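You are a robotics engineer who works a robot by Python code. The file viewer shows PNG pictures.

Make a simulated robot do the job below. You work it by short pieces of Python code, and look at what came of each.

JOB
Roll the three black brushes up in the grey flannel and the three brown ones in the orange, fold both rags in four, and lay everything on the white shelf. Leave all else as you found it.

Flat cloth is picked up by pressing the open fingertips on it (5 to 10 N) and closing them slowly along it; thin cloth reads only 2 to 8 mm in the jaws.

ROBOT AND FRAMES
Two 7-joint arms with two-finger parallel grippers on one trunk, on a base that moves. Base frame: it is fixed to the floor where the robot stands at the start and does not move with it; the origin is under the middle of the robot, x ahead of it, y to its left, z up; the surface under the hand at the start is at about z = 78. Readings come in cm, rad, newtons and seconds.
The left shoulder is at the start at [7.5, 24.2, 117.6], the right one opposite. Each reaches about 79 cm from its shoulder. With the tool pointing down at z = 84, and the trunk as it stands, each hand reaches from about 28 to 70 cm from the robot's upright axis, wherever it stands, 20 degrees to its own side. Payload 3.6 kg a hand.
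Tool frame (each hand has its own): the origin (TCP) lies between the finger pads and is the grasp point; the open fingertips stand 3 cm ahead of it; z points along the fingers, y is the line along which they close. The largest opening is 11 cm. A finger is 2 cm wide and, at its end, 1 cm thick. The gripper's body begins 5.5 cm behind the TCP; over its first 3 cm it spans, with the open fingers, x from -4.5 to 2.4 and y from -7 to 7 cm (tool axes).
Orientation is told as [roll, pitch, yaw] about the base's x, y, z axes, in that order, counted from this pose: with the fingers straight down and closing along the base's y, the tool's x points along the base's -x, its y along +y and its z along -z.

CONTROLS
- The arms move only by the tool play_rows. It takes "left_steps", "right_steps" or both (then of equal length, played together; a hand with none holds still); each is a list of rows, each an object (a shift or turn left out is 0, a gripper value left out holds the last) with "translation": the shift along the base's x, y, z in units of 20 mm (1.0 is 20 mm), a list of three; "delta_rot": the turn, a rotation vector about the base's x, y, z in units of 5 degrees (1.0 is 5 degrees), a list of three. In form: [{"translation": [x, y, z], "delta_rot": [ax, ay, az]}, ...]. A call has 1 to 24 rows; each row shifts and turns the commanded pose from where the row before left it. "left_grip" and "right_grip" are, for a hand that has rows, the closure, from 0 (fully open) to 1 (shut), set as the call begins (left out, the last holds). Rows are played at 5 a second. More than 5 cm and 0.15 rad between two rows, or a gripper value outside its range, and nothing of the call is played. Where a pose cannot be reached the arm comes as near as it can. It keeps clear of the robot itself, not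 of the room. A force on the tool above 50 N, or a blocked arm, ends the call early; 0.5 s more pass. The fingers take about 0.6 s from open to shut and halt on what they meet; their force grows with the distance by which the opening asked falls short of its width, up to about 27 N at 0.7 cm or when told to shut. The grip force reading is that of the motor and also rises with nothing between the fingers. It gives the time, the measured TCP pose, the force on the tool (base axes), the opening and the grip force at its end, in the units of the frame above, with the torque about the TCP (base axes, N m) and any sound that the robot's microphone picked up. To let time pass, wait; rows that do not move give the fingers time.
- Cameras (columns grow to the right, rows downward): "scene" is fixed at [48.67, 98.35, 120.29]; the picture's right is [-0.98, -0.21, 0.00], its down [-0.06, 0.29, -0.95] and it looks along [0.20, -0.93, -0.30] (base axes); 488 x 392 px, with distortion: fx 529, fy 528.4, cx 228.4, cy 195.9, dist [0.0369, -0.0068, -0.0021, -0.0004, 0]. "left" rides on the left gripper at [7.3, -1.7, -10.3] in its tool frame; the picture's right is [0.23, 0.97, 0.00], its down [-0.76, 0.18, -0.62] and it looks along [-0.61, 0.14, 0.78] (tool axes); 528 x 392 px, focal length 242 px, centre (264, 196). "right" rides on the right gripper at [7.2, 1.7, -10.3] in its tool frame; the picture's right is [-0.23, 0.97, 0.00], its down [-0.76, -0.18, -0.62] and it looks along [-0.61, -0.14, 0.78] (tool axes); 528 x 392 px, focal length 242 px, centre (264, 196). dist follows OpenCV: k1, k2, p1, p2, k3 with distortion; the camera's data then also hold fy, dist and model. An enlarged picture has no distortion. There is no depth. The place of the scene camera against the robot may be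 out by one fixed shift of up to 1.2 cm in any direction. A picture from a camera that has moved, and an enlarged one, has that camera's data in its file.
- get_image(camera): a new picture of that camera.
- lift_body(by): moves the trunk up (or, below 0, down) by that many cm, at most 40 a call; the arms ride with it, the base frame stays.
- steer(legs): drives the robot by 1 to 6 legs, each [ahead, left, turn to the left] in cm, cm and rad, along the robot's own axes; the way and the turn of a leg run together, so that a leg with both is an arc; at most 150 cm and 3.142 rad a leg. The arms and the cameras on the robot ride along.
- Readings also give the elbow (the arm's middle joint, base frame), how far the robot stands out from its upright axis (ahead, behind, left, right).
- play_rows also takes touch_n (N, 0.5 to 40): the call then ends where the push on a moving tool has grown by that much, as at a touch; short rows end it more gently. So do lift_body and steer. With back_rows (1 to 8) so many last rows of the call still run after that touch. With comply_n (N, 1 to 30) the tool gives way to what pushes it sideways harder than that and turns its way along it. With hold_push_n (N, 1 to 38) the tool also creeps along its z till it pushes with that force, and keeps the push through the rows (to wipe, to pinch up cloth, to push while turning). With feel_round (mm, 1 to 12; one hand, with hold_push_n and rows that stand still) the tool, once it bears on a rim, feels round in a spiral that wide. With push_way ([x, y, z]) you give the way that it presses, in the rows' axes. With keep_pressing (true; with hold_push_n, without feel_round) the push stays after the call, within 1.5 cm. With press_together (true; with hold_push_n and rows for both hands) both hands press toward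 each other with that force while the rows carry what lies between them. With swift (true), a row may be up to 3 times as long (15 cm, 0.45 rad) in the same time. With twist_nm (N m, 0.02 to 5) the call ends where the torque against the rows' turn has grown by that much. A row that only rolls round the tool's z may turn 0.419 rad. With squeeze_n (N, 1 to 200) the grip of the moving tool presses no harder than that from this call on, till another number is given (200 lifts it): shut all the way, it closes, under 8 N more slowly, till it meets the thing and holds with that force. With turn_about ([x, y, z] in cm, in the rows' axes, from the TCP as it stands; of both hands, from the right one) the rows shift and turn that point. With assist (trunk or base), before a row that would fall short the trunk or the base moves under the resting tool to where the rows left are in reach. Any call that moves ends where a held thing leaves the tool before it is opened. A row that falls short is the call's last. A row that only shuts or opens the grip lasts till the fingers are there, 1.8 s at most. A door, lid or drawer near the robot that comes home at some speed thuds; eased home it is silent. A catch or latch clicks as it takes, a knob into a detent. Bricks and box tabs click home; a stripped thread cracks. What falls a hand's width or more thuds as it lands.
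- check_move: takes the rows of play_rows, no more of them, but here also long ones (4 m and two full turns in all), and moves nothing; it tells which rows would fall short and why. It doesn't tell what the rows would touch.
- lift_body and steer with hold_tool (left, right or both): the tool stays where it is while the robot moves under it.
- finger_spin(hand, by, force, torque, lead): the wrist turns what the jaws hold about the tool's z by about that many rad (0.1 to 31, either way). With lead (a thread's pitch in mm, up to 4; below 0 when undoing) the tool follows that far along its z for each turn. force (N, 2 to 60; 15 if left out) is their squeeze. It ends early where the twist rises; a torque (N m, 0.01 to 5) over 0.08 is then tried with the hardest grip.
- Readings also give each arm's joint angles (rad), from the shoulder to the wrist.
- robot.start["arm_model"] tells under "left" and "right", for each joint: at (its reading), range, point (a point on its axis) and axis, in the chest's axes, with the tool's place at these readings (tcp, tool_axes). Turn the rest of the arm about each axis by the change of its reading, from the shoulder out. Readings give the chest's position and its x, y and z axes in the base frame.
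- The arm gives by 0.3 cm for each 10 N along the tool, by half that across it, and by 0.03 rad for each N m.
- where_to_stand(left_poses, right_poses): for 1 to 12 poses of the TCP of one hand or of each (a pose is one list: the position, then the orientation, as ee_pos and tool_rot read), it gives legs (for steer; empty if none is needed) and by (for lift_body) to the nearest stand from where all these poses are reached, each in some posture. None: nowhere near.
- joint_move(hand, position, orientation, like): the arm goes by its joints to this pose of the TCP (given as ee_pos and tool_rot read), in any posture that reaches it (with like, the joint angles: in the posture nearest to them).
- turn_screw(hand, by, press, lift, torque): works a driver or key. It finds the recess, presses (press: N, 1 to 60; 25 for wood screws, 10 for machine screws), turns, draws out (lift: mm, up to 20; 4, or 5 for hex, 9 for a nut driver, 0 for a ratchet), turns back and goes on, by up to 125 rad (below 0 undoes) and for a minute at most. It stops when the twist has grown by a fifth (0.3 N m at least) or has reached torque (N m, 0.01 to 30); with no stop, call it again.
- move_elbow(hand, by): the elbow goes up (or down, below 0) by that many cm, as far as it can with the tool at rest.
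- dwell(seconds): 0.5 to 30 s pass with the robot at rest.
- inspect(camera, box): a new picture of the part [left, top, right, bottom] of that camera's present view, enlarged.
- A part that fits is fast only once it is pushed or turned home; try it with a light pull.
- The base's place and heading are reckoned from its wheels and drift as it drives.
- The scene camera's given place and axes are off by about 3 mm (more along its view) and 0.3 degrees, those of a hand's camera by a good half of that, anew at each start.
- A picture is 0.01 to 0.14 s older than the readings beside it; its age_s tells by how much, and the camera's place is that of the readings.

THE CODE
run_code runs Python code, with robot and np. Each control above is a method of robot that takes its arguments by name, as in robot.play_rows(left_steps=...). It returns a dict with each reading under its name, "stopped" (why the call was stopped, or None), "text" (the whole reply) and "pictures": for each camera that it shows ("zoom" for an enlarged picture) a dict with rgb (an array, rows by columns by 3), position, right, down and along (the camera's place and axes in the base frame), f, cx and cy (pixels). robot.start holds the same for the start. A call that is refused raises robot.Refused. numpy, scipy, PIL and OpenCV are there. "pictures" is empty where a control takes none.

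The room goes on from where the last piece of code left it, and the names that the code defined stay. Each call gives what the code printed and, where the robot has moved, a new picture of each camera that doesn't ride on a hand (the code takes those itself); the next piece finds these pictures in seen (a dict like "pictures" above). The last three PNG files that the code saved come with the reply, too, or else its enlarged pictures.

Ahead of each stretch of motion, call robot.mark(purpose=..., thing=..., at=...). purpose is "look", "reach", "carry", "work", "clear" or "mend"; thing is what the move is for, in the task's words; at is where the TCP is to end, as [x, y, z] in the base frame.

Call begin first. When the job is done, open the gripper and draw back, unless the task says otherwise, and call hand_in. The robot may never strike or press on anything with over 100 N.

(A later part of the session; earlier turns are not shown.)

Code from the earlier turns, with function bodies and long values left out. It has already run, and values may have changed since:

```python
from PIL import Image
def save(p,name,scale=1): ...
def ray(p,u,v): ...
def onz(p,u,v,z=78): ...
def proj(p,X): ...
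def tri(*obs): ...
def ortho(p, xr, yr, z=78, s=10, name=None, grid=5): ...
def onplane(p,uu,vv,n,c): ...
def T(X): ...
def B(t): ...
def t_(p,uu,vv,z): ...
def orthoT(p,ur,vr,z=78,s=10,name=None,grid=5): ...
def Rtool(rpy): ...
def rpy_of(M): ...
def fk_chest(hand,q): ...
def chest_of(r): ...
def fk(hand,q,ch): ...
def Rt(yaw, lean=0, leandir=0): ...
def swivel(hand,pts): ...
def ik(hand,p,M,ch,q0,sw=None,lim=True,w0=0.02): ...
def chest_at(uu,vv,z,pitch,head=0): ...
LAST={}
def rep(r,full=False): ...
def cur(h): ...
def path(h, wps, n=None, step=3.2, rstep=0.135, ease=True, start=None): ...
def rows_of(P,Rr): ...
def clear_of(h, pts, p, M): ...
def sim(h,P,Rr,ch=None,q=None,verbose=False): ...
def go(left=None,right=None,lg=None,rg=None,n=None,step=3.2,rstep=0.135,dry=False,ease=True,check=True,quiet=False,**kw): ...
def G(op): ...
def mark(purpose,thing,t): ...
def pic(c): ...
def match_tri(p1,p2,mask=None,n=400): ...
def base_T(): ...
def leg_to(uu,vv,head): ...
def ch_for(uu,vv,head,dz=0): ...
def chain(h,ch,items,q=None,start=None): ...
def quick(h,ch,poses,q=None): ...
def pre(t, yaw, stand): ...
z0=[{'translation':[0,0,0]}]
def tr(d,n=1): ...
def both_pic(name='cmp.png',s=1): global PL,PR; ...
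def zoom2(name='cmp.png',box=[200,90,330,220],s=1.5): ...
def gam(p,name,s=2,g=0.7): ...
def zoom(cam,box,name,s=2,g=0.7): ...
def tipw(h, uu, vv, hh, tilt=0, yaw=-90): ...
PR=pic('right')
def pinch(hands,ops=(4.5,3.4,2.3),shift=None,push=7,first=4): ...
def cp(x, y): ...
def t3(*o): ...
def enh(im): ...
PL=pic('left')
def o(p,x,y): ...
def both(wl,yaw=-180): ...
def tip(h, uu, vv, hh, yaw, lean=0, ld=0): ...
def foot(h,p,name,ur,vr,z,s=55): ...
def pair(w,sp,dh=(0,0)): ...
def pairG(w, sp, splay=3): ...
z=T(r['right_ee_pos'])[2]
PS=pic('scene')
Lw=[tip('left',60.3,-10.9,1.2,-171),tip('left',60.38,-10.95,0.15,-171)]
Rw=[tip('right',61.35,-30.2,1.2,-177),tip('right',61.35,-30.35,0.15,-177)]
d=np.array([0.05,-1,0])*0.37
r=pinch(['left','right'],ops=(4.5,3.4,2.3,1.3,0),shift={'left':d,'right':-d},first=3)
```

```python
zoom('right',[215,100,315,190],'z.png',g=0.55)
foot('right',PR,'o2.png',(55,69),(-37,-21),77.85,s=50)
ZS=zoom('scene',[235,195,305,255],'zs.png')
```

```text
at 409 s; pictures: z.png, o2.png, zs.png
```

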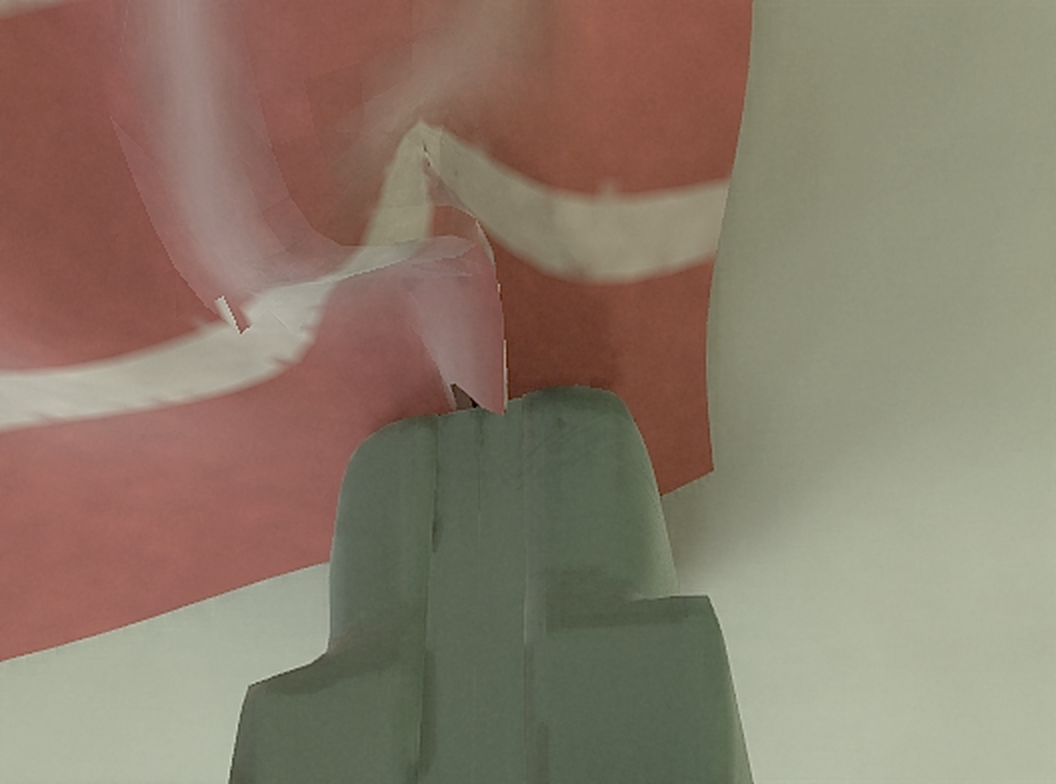

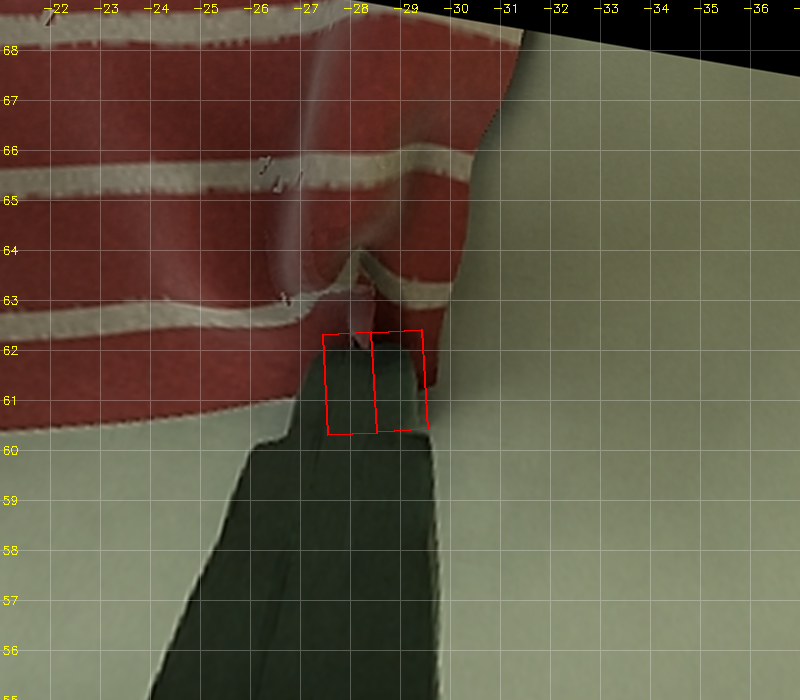

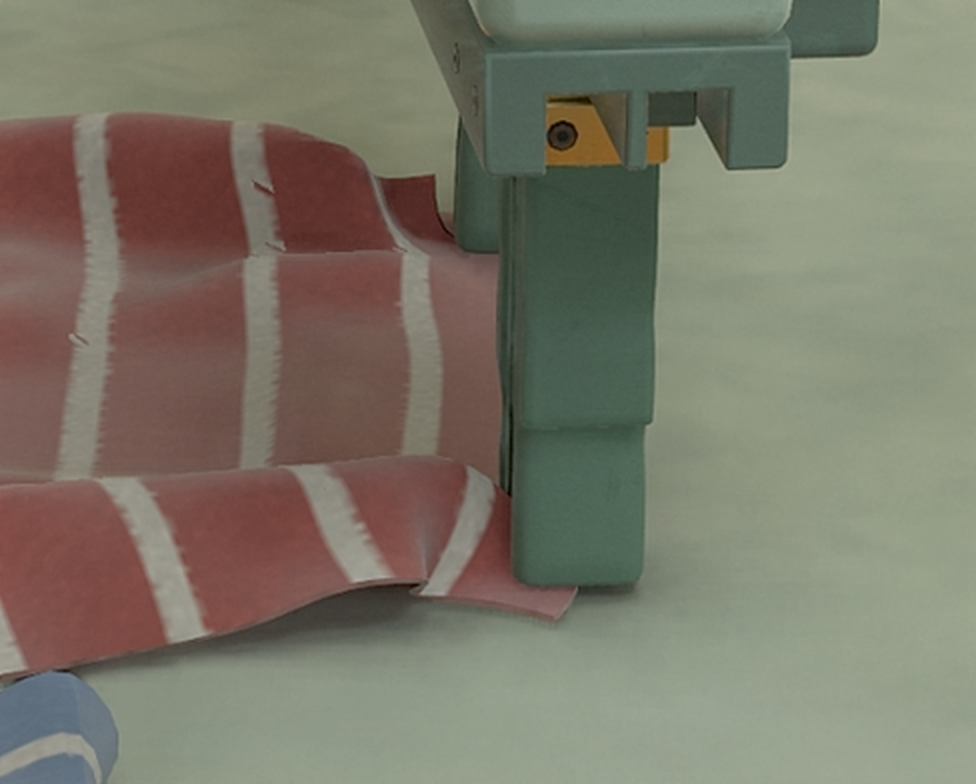

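```python
mark('mend','red rag',[62.3,-28.4,80.7])
r=robot.play_rows(right_steps=tr([0,0,0.5])+z0);LAST['r']=r
r=robot.play_rows(right_steps=z0+tr([0.9,-0.1,0])+tr([0,0,-0.25]),right_grip=G(3.2));LAST['r']=r
zoom('right',[200,90,330,200],'z0.png',g=0.55)
r=pinch(['right'],ops=(2.2,1.3,0),first=3)
zoom('right',[215,100,315,190],'z.png',g=0.55)
```

```text
pressed [('right', 80.69, [-1.8, -0.7, 8.3])]
t 419.4 stopped: None
  left T [ 60.45 -12.88  81.56] rot [   0.11    0.   -170.77] F [-0.6, -1.5, 5.3] op 0.34 gf 27.4 elb [ 60.06  15.92 103.4 ] q [ 1.53  0.03 -1.6   1.41  1.89 -1.8  -0.76]
  right T [ 62.21 -28.51  80.69] rot [  -0.4     0.29 -176.61] F [-0.2, 2.5, 4.9] op 0.27 gf 6.4 elb [ 40.42 -43.48 111.89] q [ 1.85  0.62 -2.05  1.62 -1.9   1.32  0.28]
  base [14.88, 6.8, -0.145] chest [ 23.17   2.97 111.94] pitch 0.215 out [64.0, 30.0, 30.0, 48.0]
   left_mean force : [-0.54, -1.57, 5.24]
   right_mean force : [-0.14, 2.33, 4.93]
   right joints allow a turn about the tool's z of : [3.142, -3.316]
at 419 s; pictures: scene, z0.png, z.png
```

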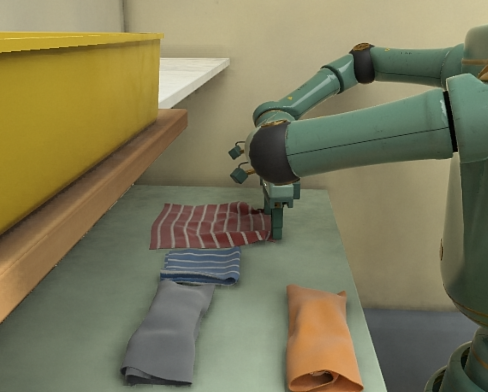

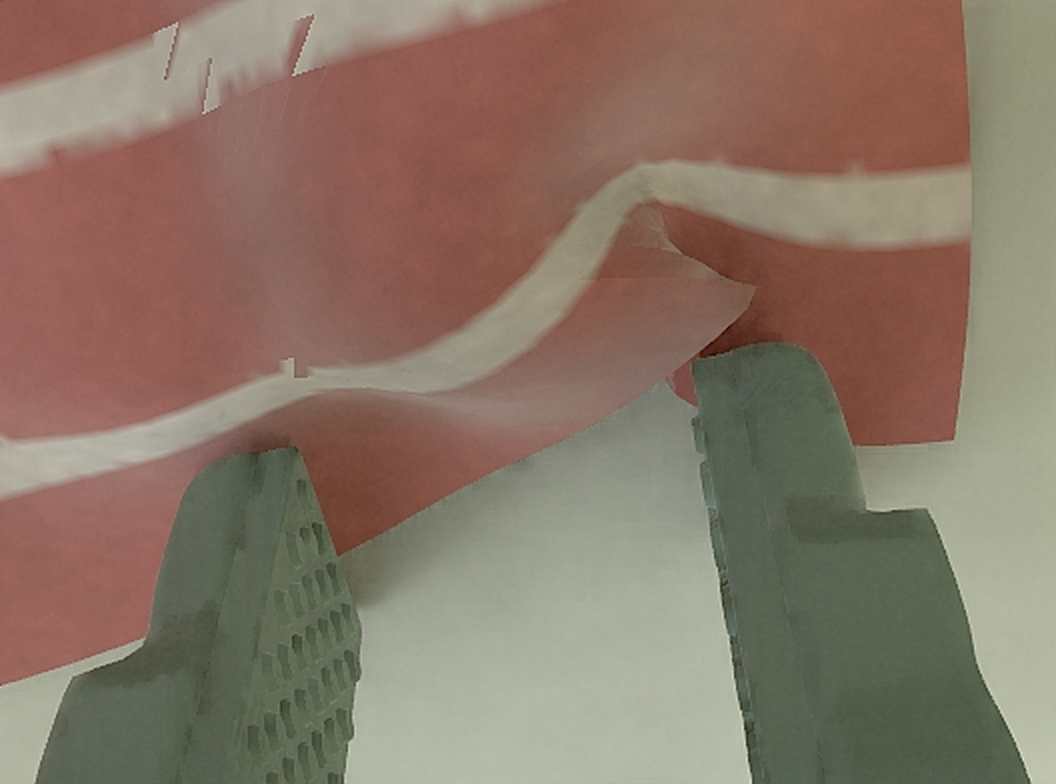

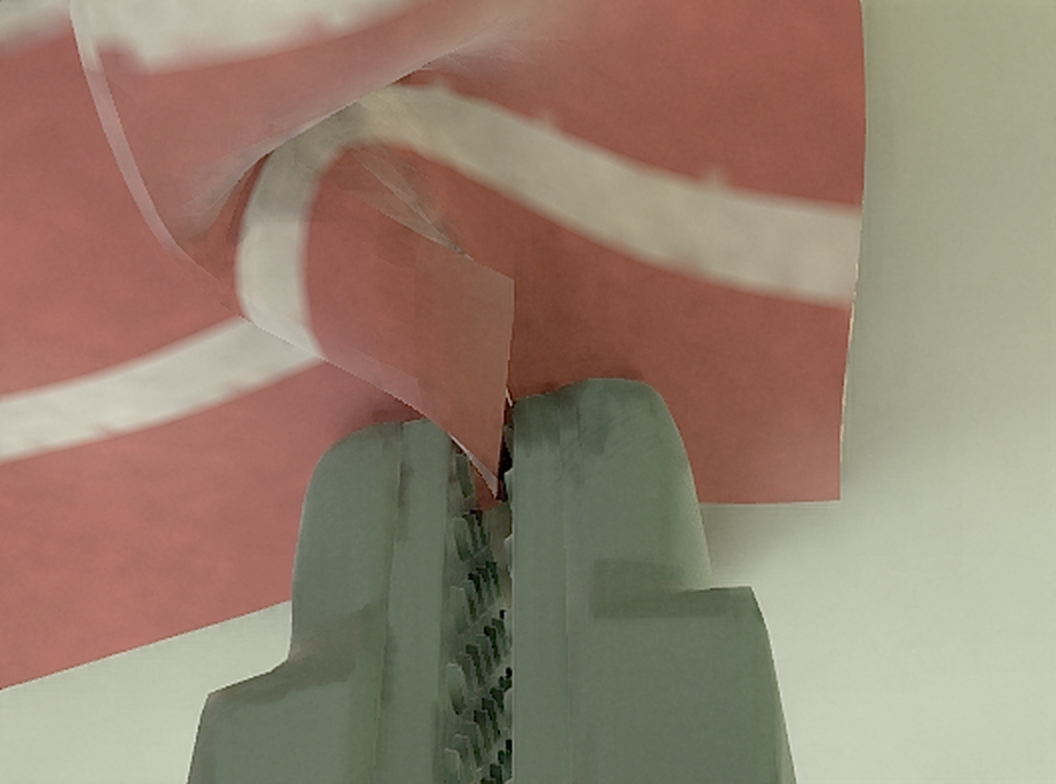

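```python
SP=15.7
wa=[(60.3,-20.5,2.5,-174,-1),(56,-18.5,9.5,-175,-5),(50,-14.5,20,-178,-10),(45.5,-10.5,28,-180,-14)]
wb=[(45.7,-10,24.4,-180,-15),(53,-10,21.5,-180,-13),(59.5,-10,17,-180,-8),(63,-10,13.2,-180,-4),(61.8,-10,11.0,-180,-3)]
wc=[(57.2,-10,9.8,-180,-2),(52.8,-10,6,-180,-1),(50.5,-10,2.2,-180,0)]
go(**pair(wa,SP),dry=True)
go(**pair(wa+wb+wc,SP),dry=True)
```

```text
rows 12
left sim: err 0.02 shelf 5.0 wall 34.5 end q [ 2.15  0.29 -1.37  1.97  2.86 -1.94 -0.48] elb [ 60.46  24.2  122.96] sw 97
right sim: err 0.00 shelf 9.4 wall 3.8 end q [ 2.45  0.65 -1.79  2.06 -1.46  1.99  0.41] elb [ 34.83 -42.47 127.47] sw 109
check: every row is in reach
rows 25
left sim: err 0.00 shelf 2.5 wall 34.5 end q [ 1.52  0.31 -1.63  2.1   1.9  -1.92 -0.46] elb [ 61.54  24.6  103.33] sw 82
right sim: err 0.00 shelf 3.0 wall 3.8 end q [ 1.92  0.59 -2.06  2.17 -2.11  1.38  0.93] elb [ 41.12 -42.6  113.78] sw 108
check: every row is in reach
at 419 s; pictures: scene
```

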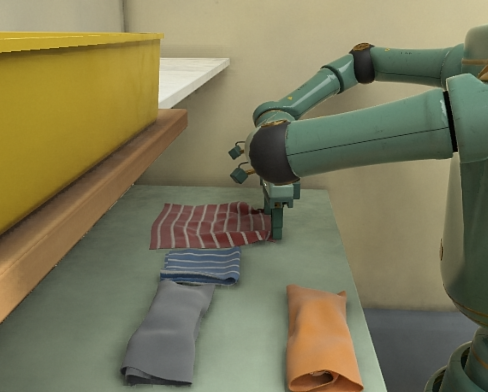

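```python
wa=[(60.3,-20.5,2.5,-174,-1),(56,-18.5,9.5,-175,-4),(50,-14.5,20,-178,-7),(45.3,-10.5,28,-180,-10)]
mark('work','red rag',pair(wa,SP)['right'][-1][0])
r=go(**pair(wa,SP),step=2.6,lg=1,rg=1)
both_pic('cmp.png',1.5)
ZS=zoom('scene',[250,80,450,300],'zs.png')
```

```text
t 422.9 stopped: None
  left T [ 45.85  -2.58 109.24] rot [   0.11   -9.8  -180.16] F [-0.1, -1.3, 0.1] op 0.24 gf 27.2 elb [ 60.26  23.76 123.6 ] q [ 2.17  0.27 -1.36  2.01  2.83 -1.95 -0.43]
  right T [ 45.81 -18.45 108.5 ] rot [   0.23  -10.03 -180.05] F [0.0, 1.2, -0.2] op 0.27 gf 6.6 elb [ 34.11 -43.17 127.31] q [ 2.46  0.68 -1.76  2.13 -1.48  1.95  0.48]
  base [14.88, 6.8, -0.145] chest [ 23.29   2.9  111.8 ] pitch 0.216 out [47.0, 30.0, 36.0, 48.0]
   left joints allow a turn about the tool's z of : [2.793, -3.665]
   right joints allow a turn about the tool's z of : [2.618, -3.491]
at 424 s; pictures: scene, cmp.png, zs.png
```

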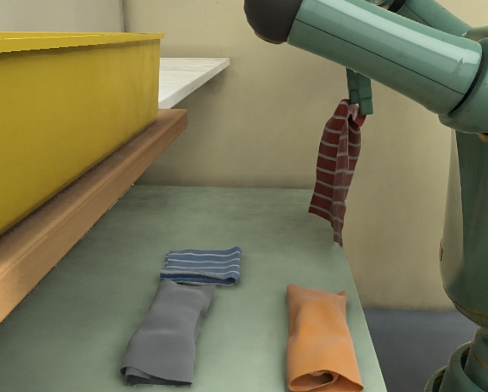

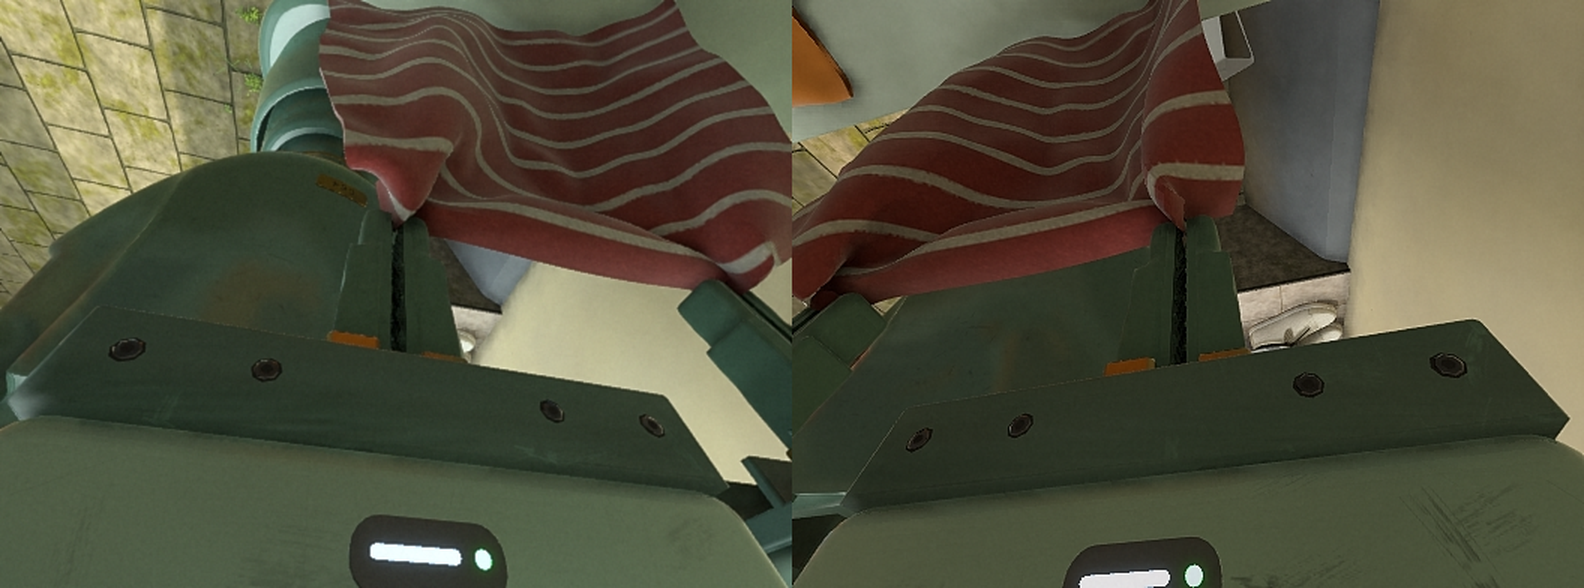

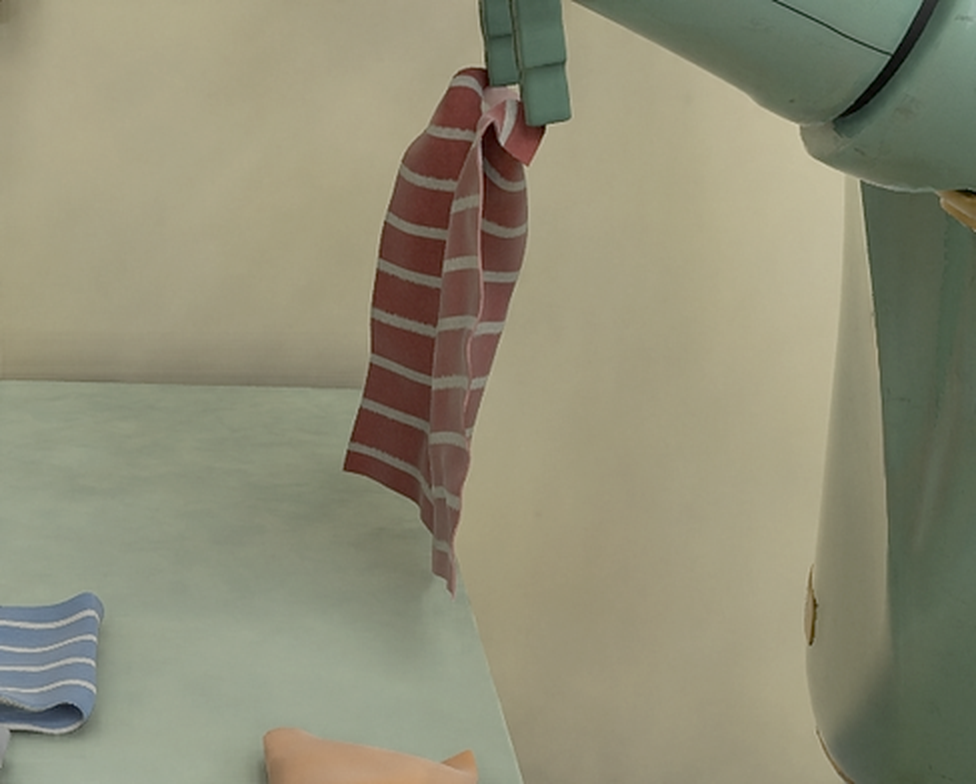

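```python
ZS=zoom('scene',[280,150,380,260],'zs.png')
both_pic('cmp.png',1.5)
ZL=zoom('left',[200,0,528,160],'zl.png')
```

```text
at 426 s; pictures: zs.png, cmp.png, zl.png
```

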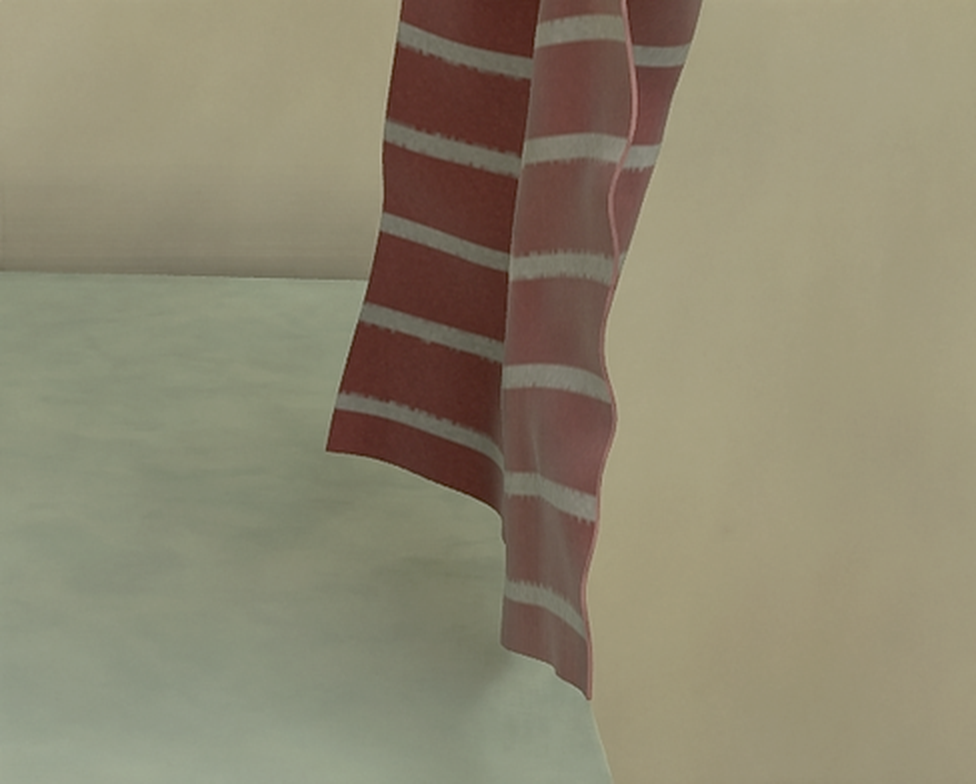

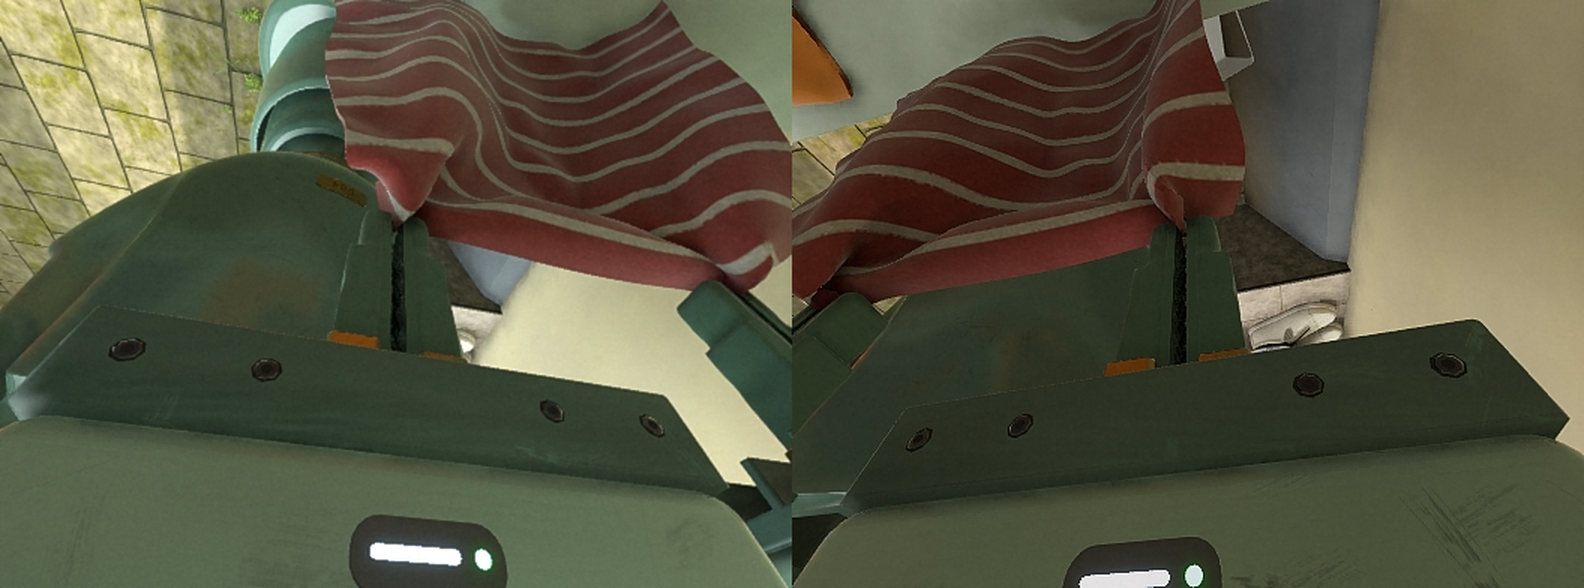

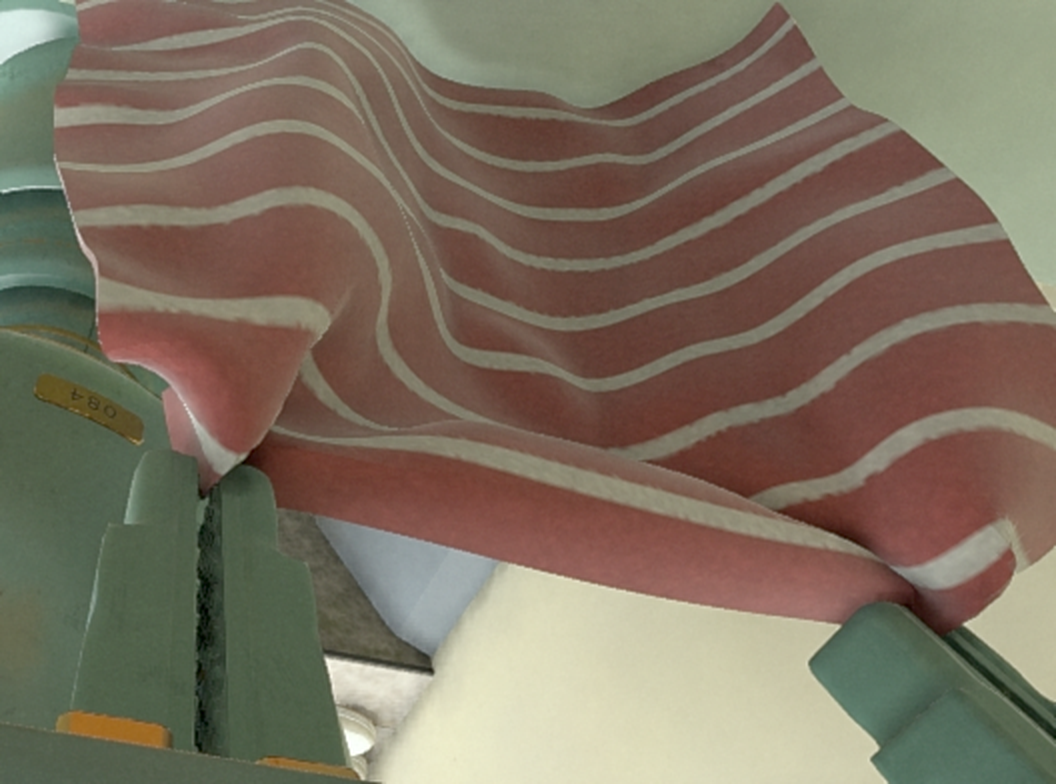

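```python
print('BR',t3(o(ZS,327,451),o(ZL,778,3)))
oo,dd=ray(ZS,590/2,699/2);oo=T(oo);dd=T(dd);print('BL',oo+dd*(2.5-oo[1])/dd[1])
oo,dd=ray(ZS,502/2,643/2);oo=T(oo);dd=T(dd);print('flute',oo+dd*(-2-oo[1])/dd[1])
```

```text
BR (array([ 53.36, -21.54,  80.8 ]), [0.05, 0.05])
BL [47.81  2.5  82.76]
flute [49.6  -2.   82.38]
at 426 s; pictures: none, as the robot has not moved
```

```python
wb=[(45.8,-10.3,25.0,-180,-10),(48,-10.1,23.2,-180,-10),(53.3,-10,21.0,-180,-10),(59.5,-10,16.7,-180,-7),(62.8,-10,13.0,-180,-3),(61.6,-10,10.8,-180,-2)]
a=pair(wb,SP,dh=(0,0.5))
go(**a,dry=True,step=1.9)
mark('work','red rag',a['right'][-1][0])
r=go(**a,step=1.9)
both_pic('cmp.png',1.5)
ZS=zoom('scene',[210,160,370,300],'zs.png')
PS=pic('scene');orthoT(PS,(44,72),(-30,10),78.1,22,'o3.png',1)
```

```text
rows 15
left sim: err 0.00 shelf 2.7 wall 44.9 end q [ 1.7   0.39 -1.47  1.81  2.22 -2.02 -0.78] elb [ 62.68  26.71 109.15] sw 84
right sim: err 0.00 shelf 2.9 wall 5.3 end q [ 2.07  0.43 -1.95  1.72 -1.78  1.56  0.47] elb [ 43.62 -38.63 118.54] sw 111
check: every row is in reach
t 430.1 stopped: None
  left T [61.67 -2.13 92.38] rot [  -0.11   -2.41 -179.88] F [-0.1, -0.7, 0.1] op 0.24 gf 27.3 elb [ 62.63  26.68 109.08] q [ 1.7   0.39 -1.46  1.81  2.23 -2.04 -0.78]
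  right T [ 61.72 -17.76  92.23] rot [   0.17   -2.18 -179.99] F [-0.2, 0.5, -0.3] op 0.24 gf 5.8 elb [ 43.62 -38.54 118.41] q [ 2.06  0.43 -1.94  1.71 -1.79  1.58  0.47]
  base [14.88, 6.8, -0.145] chest [ 23.27   2.92 111.89] pitch 0.216 out [61.0, 30.0, 39.0, 42.0]
   left joints allow a turn about the tool's z of : [2.618, -4.712]
   right joints allow a turn about the tool's z of : [2.618, -3.491]
at 430 s; pictures: scene, cmp.png, zs.png, o3.png
```

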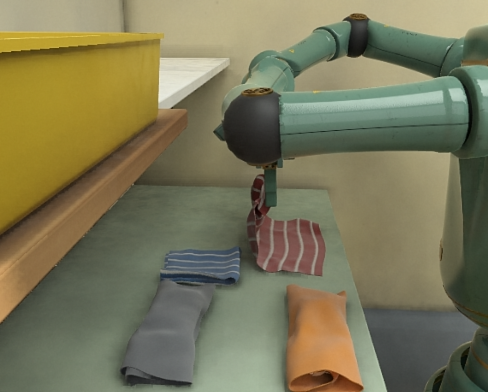

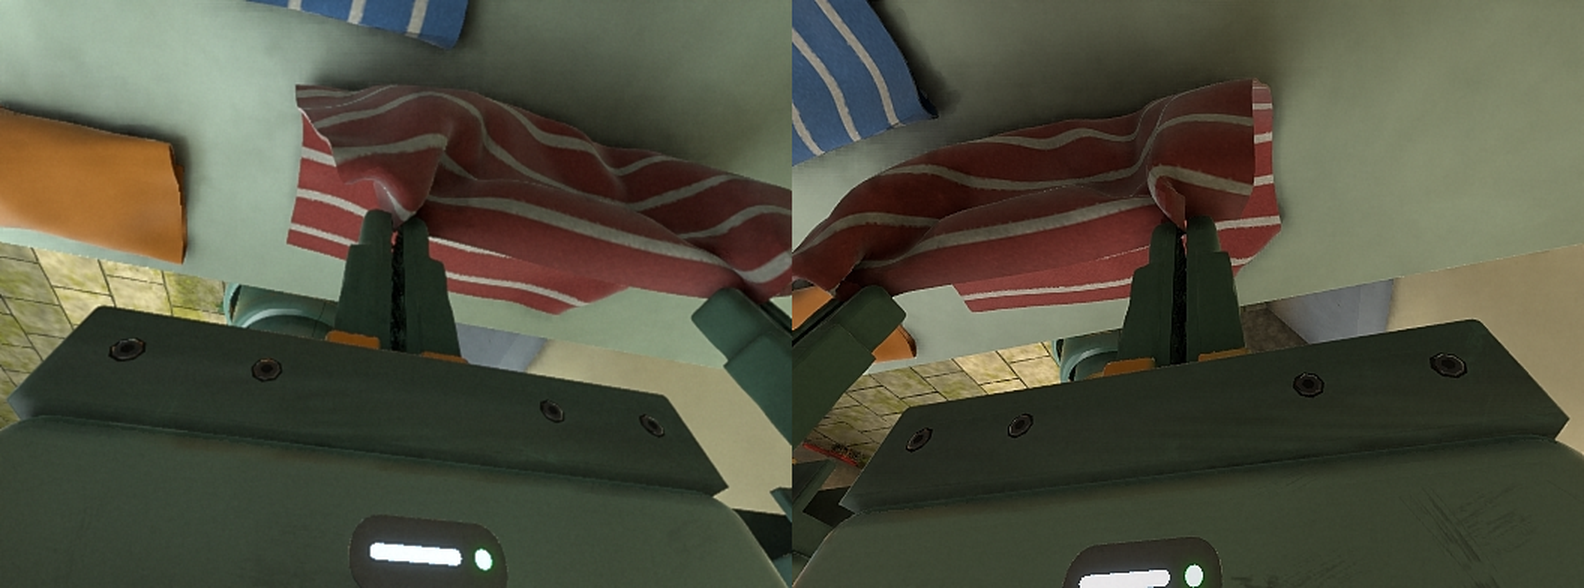

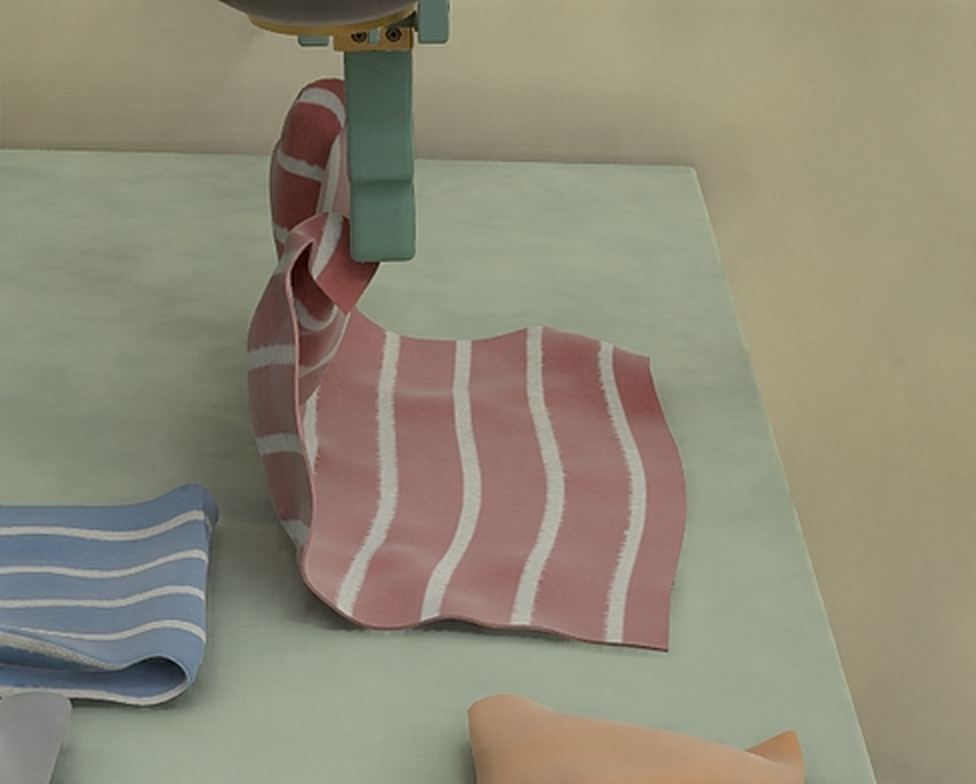

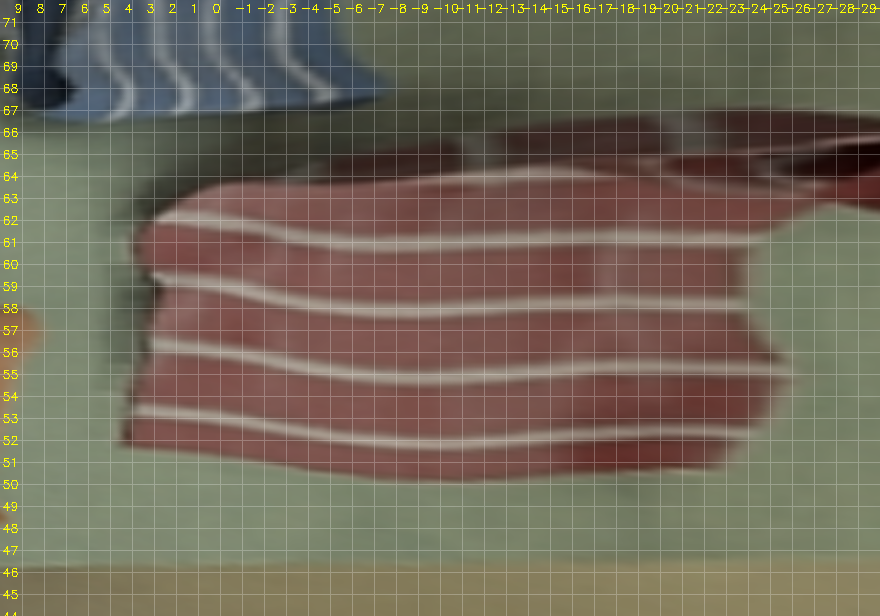

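```python
orthoT(PL,(45,60),(-20,8),78.4,36,'o1.png',1)
orthoT(PR,(45,60),(-28,0),77.85,36,'o2.png',1)
```

```text
at 430 s; pictures: o1.png, o2.png
```

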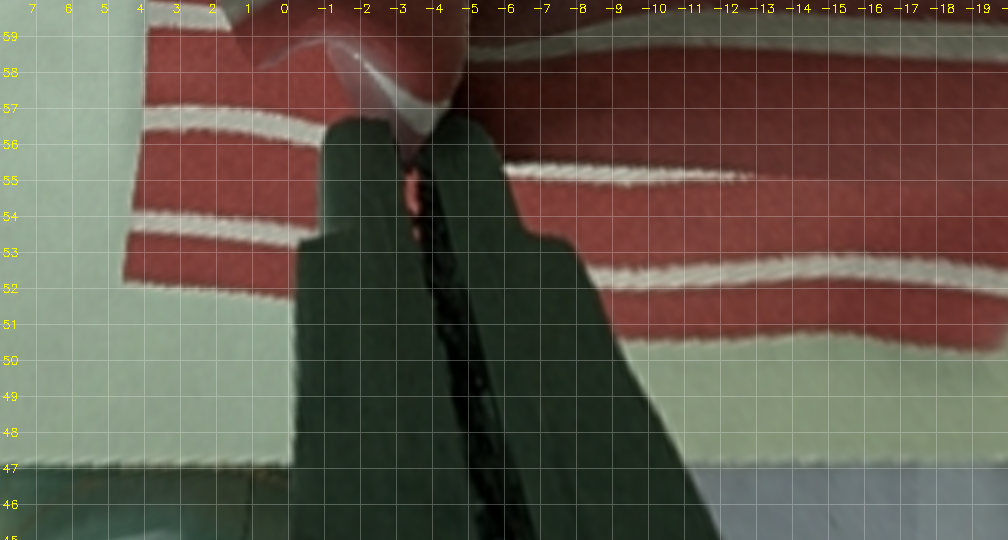

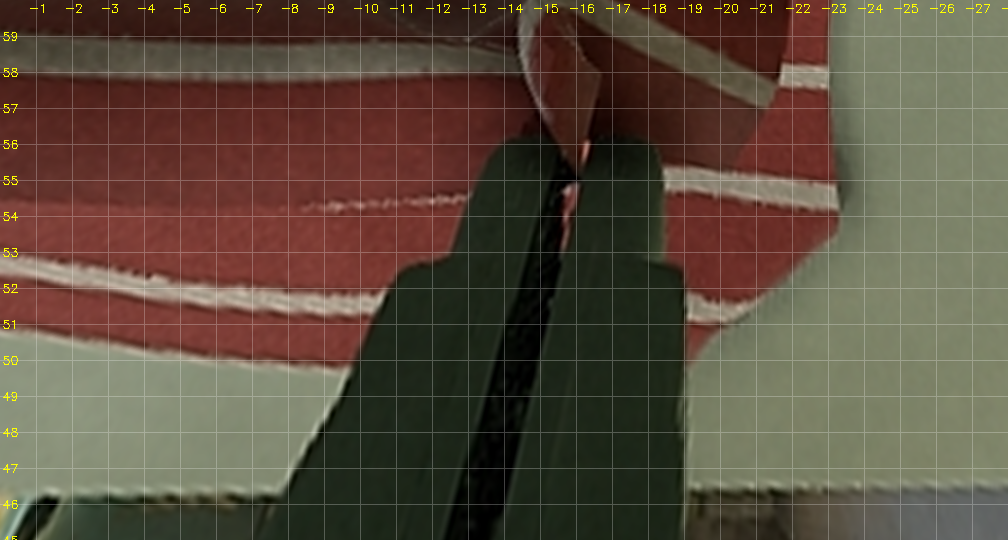

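```python
wc=[(60.3,-9.8,9.3,-181,-1),(56.3,-9.6,8.0,-183,0),(52.6,-9.45,5.0,-185,0),(50.6,-9.4,2.3,-186,0)]
a=pair(wc,SP)
go(**a,dry=True,step=1.7)
mark('work','red rag',a['right'][-1][0])
r=go(**a,step=1.7)
both_pic('cmp.png',1.5)
ZS=zoom('scene',[230,180,360,290],'zs.png')
orthoT(PL,(45,60),(-20,8),78.4,30,'o1.png',1)
orthoT(PR,(45,60),(-28,0),77.85,30,'o2.png',1)
Image.fromarray(np.hstack([np.array(Image.open('o1.png').convert('RGB')),np.array(Image.open('o2.png').convert('RGB'))])).save('o12.png')
Image.open('zs.png').save('zs2.png');Image.open('cmp.png').save('cmp2.png');Image.open('o12.png').save('o13.png')
```

```text
rows 11
left sim: err 0.00 shelf 4.6 wall 45.4 end q [ 1.5   0.34 -1.6   2.1   1.91 -1.95 -0.58] elb [ 61.53  25.53 102.83] sw 81
right sim: err 0.00 shelf 6.1 wall 5.9 end q [ 1.9   0.58 -2.03  2.19 -2.14  1.41  1.06] elb [ 41.33 -42.57 113.25] sw 107
check: every row is in reach
t 432.7 stopped: None
  left T [51.44 -1.64 83.84] rot [   0.29    0.23 -185.89] F [-0.2, -1.2, 0.2] op 0.24 gf 27.0 elb [ 61.49  25.62 102.8 ] q [ 1.5   0.34 -1.59  2.1   1.9  -1.96 -0.58]
  right T [ 49.78 -17.24  83.08] rot [  -0.23    0.11 -186.07] F [-0.4, 1.3, -0.1] op 0.2 gf 4.7 elb [ 41.22 -42.56 113.5 ] q [ 1.91  0.58 -2.05  2.2  -2.13  1.39  1.07]
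  base [14.88, 6.8, -0.145] chest [ 23.23   2.91 111.93] pitch 0.215 out [49.0, 30.0, 38.0, 46.0]
   left joints allow a turn about the tool's z of : [2.793, -3.665]
   right joints allow a turn about the tool's z of : [2.443, -4.189]
at 433 s; pictures: scene, zs2.png, cmp2.png, o13.png
```

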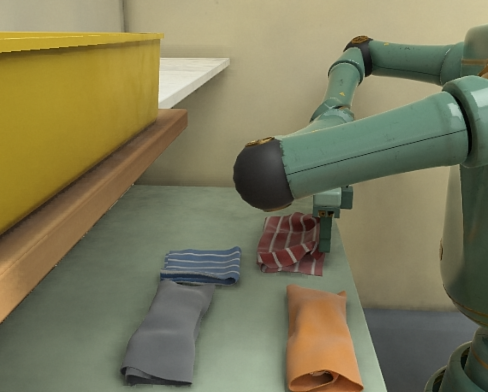

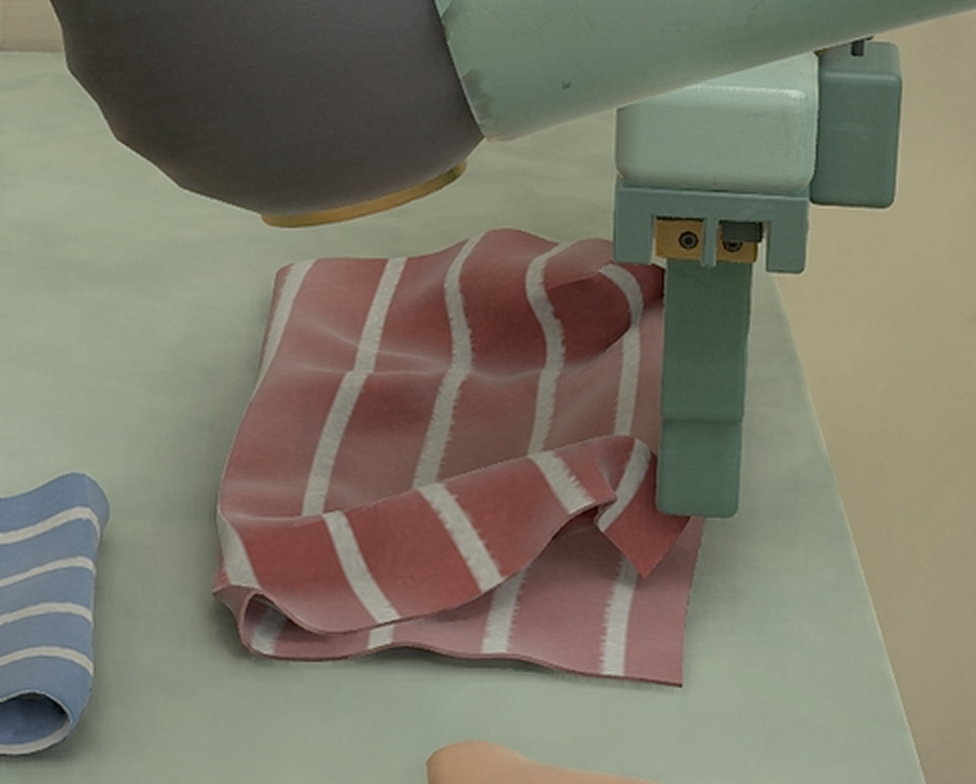

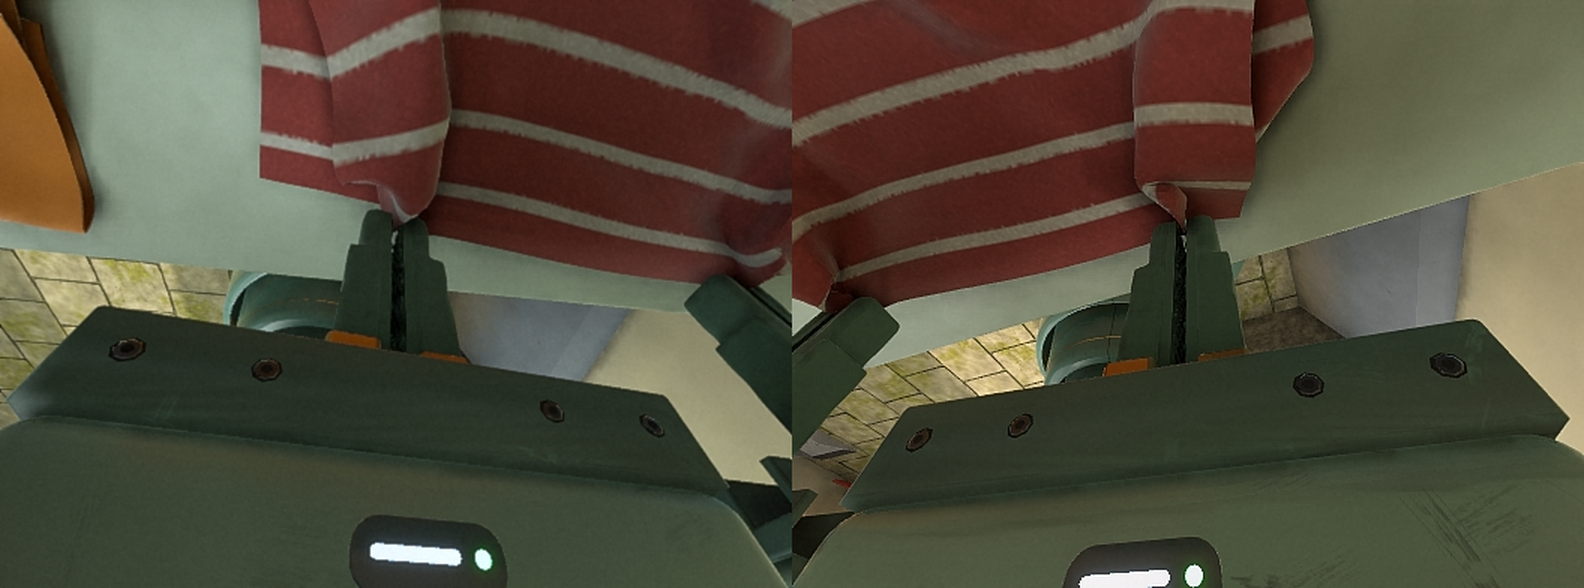

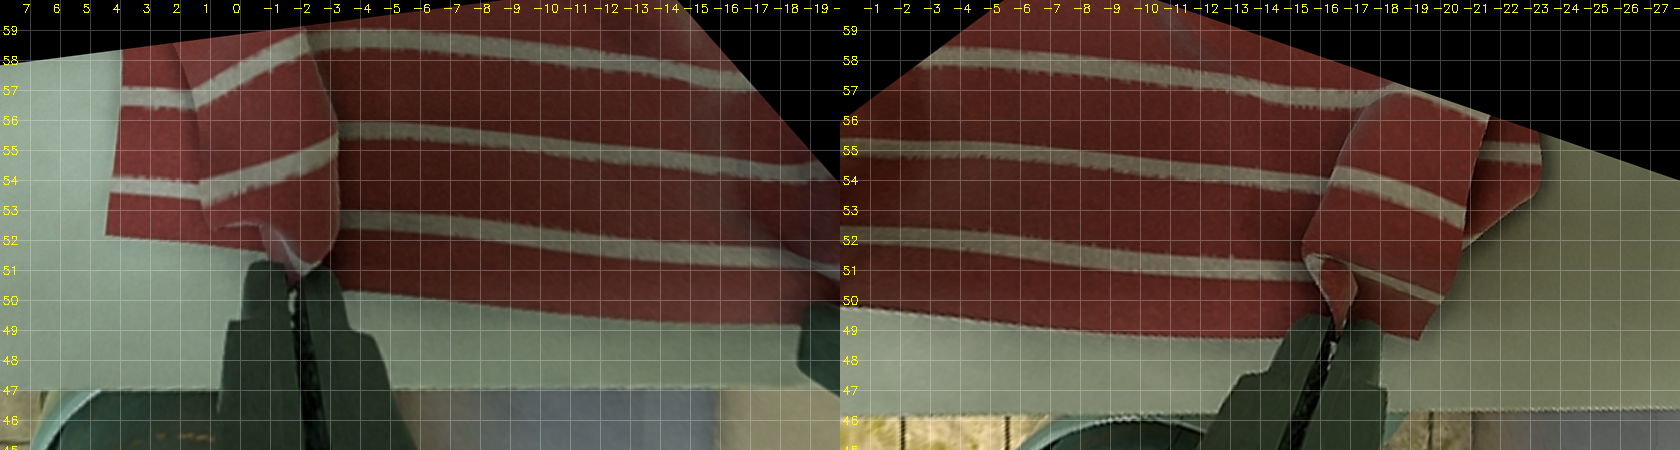

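```python
mark('clear','red rag',tip('right',50.3,-17.6,4.4,-185)[0])
r=go(left=[tip('left',51.3,-1.4,2.3,-186),tip('left',51.3,-0.8,4.6,-183)],right=[tip('right',49.7,-17.4,2.3,-186),tip('right',50.3,-17.7,4.6,-185)],n=4,lg=G(5.6),rg=G(5.6),quiet=True)
ZS=zoom('scene',[230,180,360,290],'zs.png')
Lw=[tip('left',51.5,2,6.5,-140),tip('left',50.8,0.5,6.5,-85),tip('left',50.5,-4.5,5.8,-40,3,0),tip('left',51.0,-9.4,4,-3,3,0)]
Rw=[tip('right',56,-17.5,5.7,-184),tip('right',63,-16,5.5,-183),tip('right',65,-13,5,-183,-2,0),tip('right',63.8,-9.6,4,-183,-3,0)]
go(left=Lw,right=Rw,dry=True,rstep=0.145)
mark('reach','red rag',Rw[-1][0])
r=go(left=Lw,right=Rw,rstep=0.145,lg=G(6.2),rg=G(6.2))
both_pic('cmp.png',1.5)
foot('left',PL,'o1.png',(45,60),(-26,7),78.5,s=36)
foot('right',PR,'o2.png',(55,70),(-26,7),77.95,s=36)
```

```text
rows 23
left sim: err 0.00 shelf 4.3 wall 38.1 end q [ 1.93  0.01 -1.92  1.87  1.98 -1.45  2.48] elb [ 60.72  15.3  114.98] sw 109
right sim: err 0.00 shelf 5.1 wall 5.6 end q [ 1.87  0.16 -1.94  1.48 -1.83  1.49  0.62] elb [ 48.24 -31.3  113.18] sw 109
check: every row is in reach
t 439.4 stopped: None
  left T [50.84 -9.42 85.42] rot [ 0.52 -2.92 -2.78] F [-0.4, 0.6, -0.1] op 6.26 gf 0.0 elb [ 60.56  15.06 115.31] q [ 1.94  0.   -1.93  1.87  1.98 -1.44  2.47]
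  right T [64.08 -9.58 84.84] rot [   0.23   -3.21 -183.09] F [-0.1, -0.2, -0.1] op 6.19 gf 0.1 elb [ 48.21 -31.11 113.4 ] q [ 1.88  0.15 -1.95  1.48 -1.82  1.49  0.62]
  base [14.88, 6.8, -0.145] chest [ 23.22   2.91 111.98] pitch 0.215 out [61.0, 30.0, 30.0, 33.0]
   left joints allow a turn about the tool's z of : [5.934, -1.222]
   right joints allow a turn about the tool's z of : [2.443, -3.491]
at 439 s; pictures: scene, cmp.png, o1.png, o2.png
```

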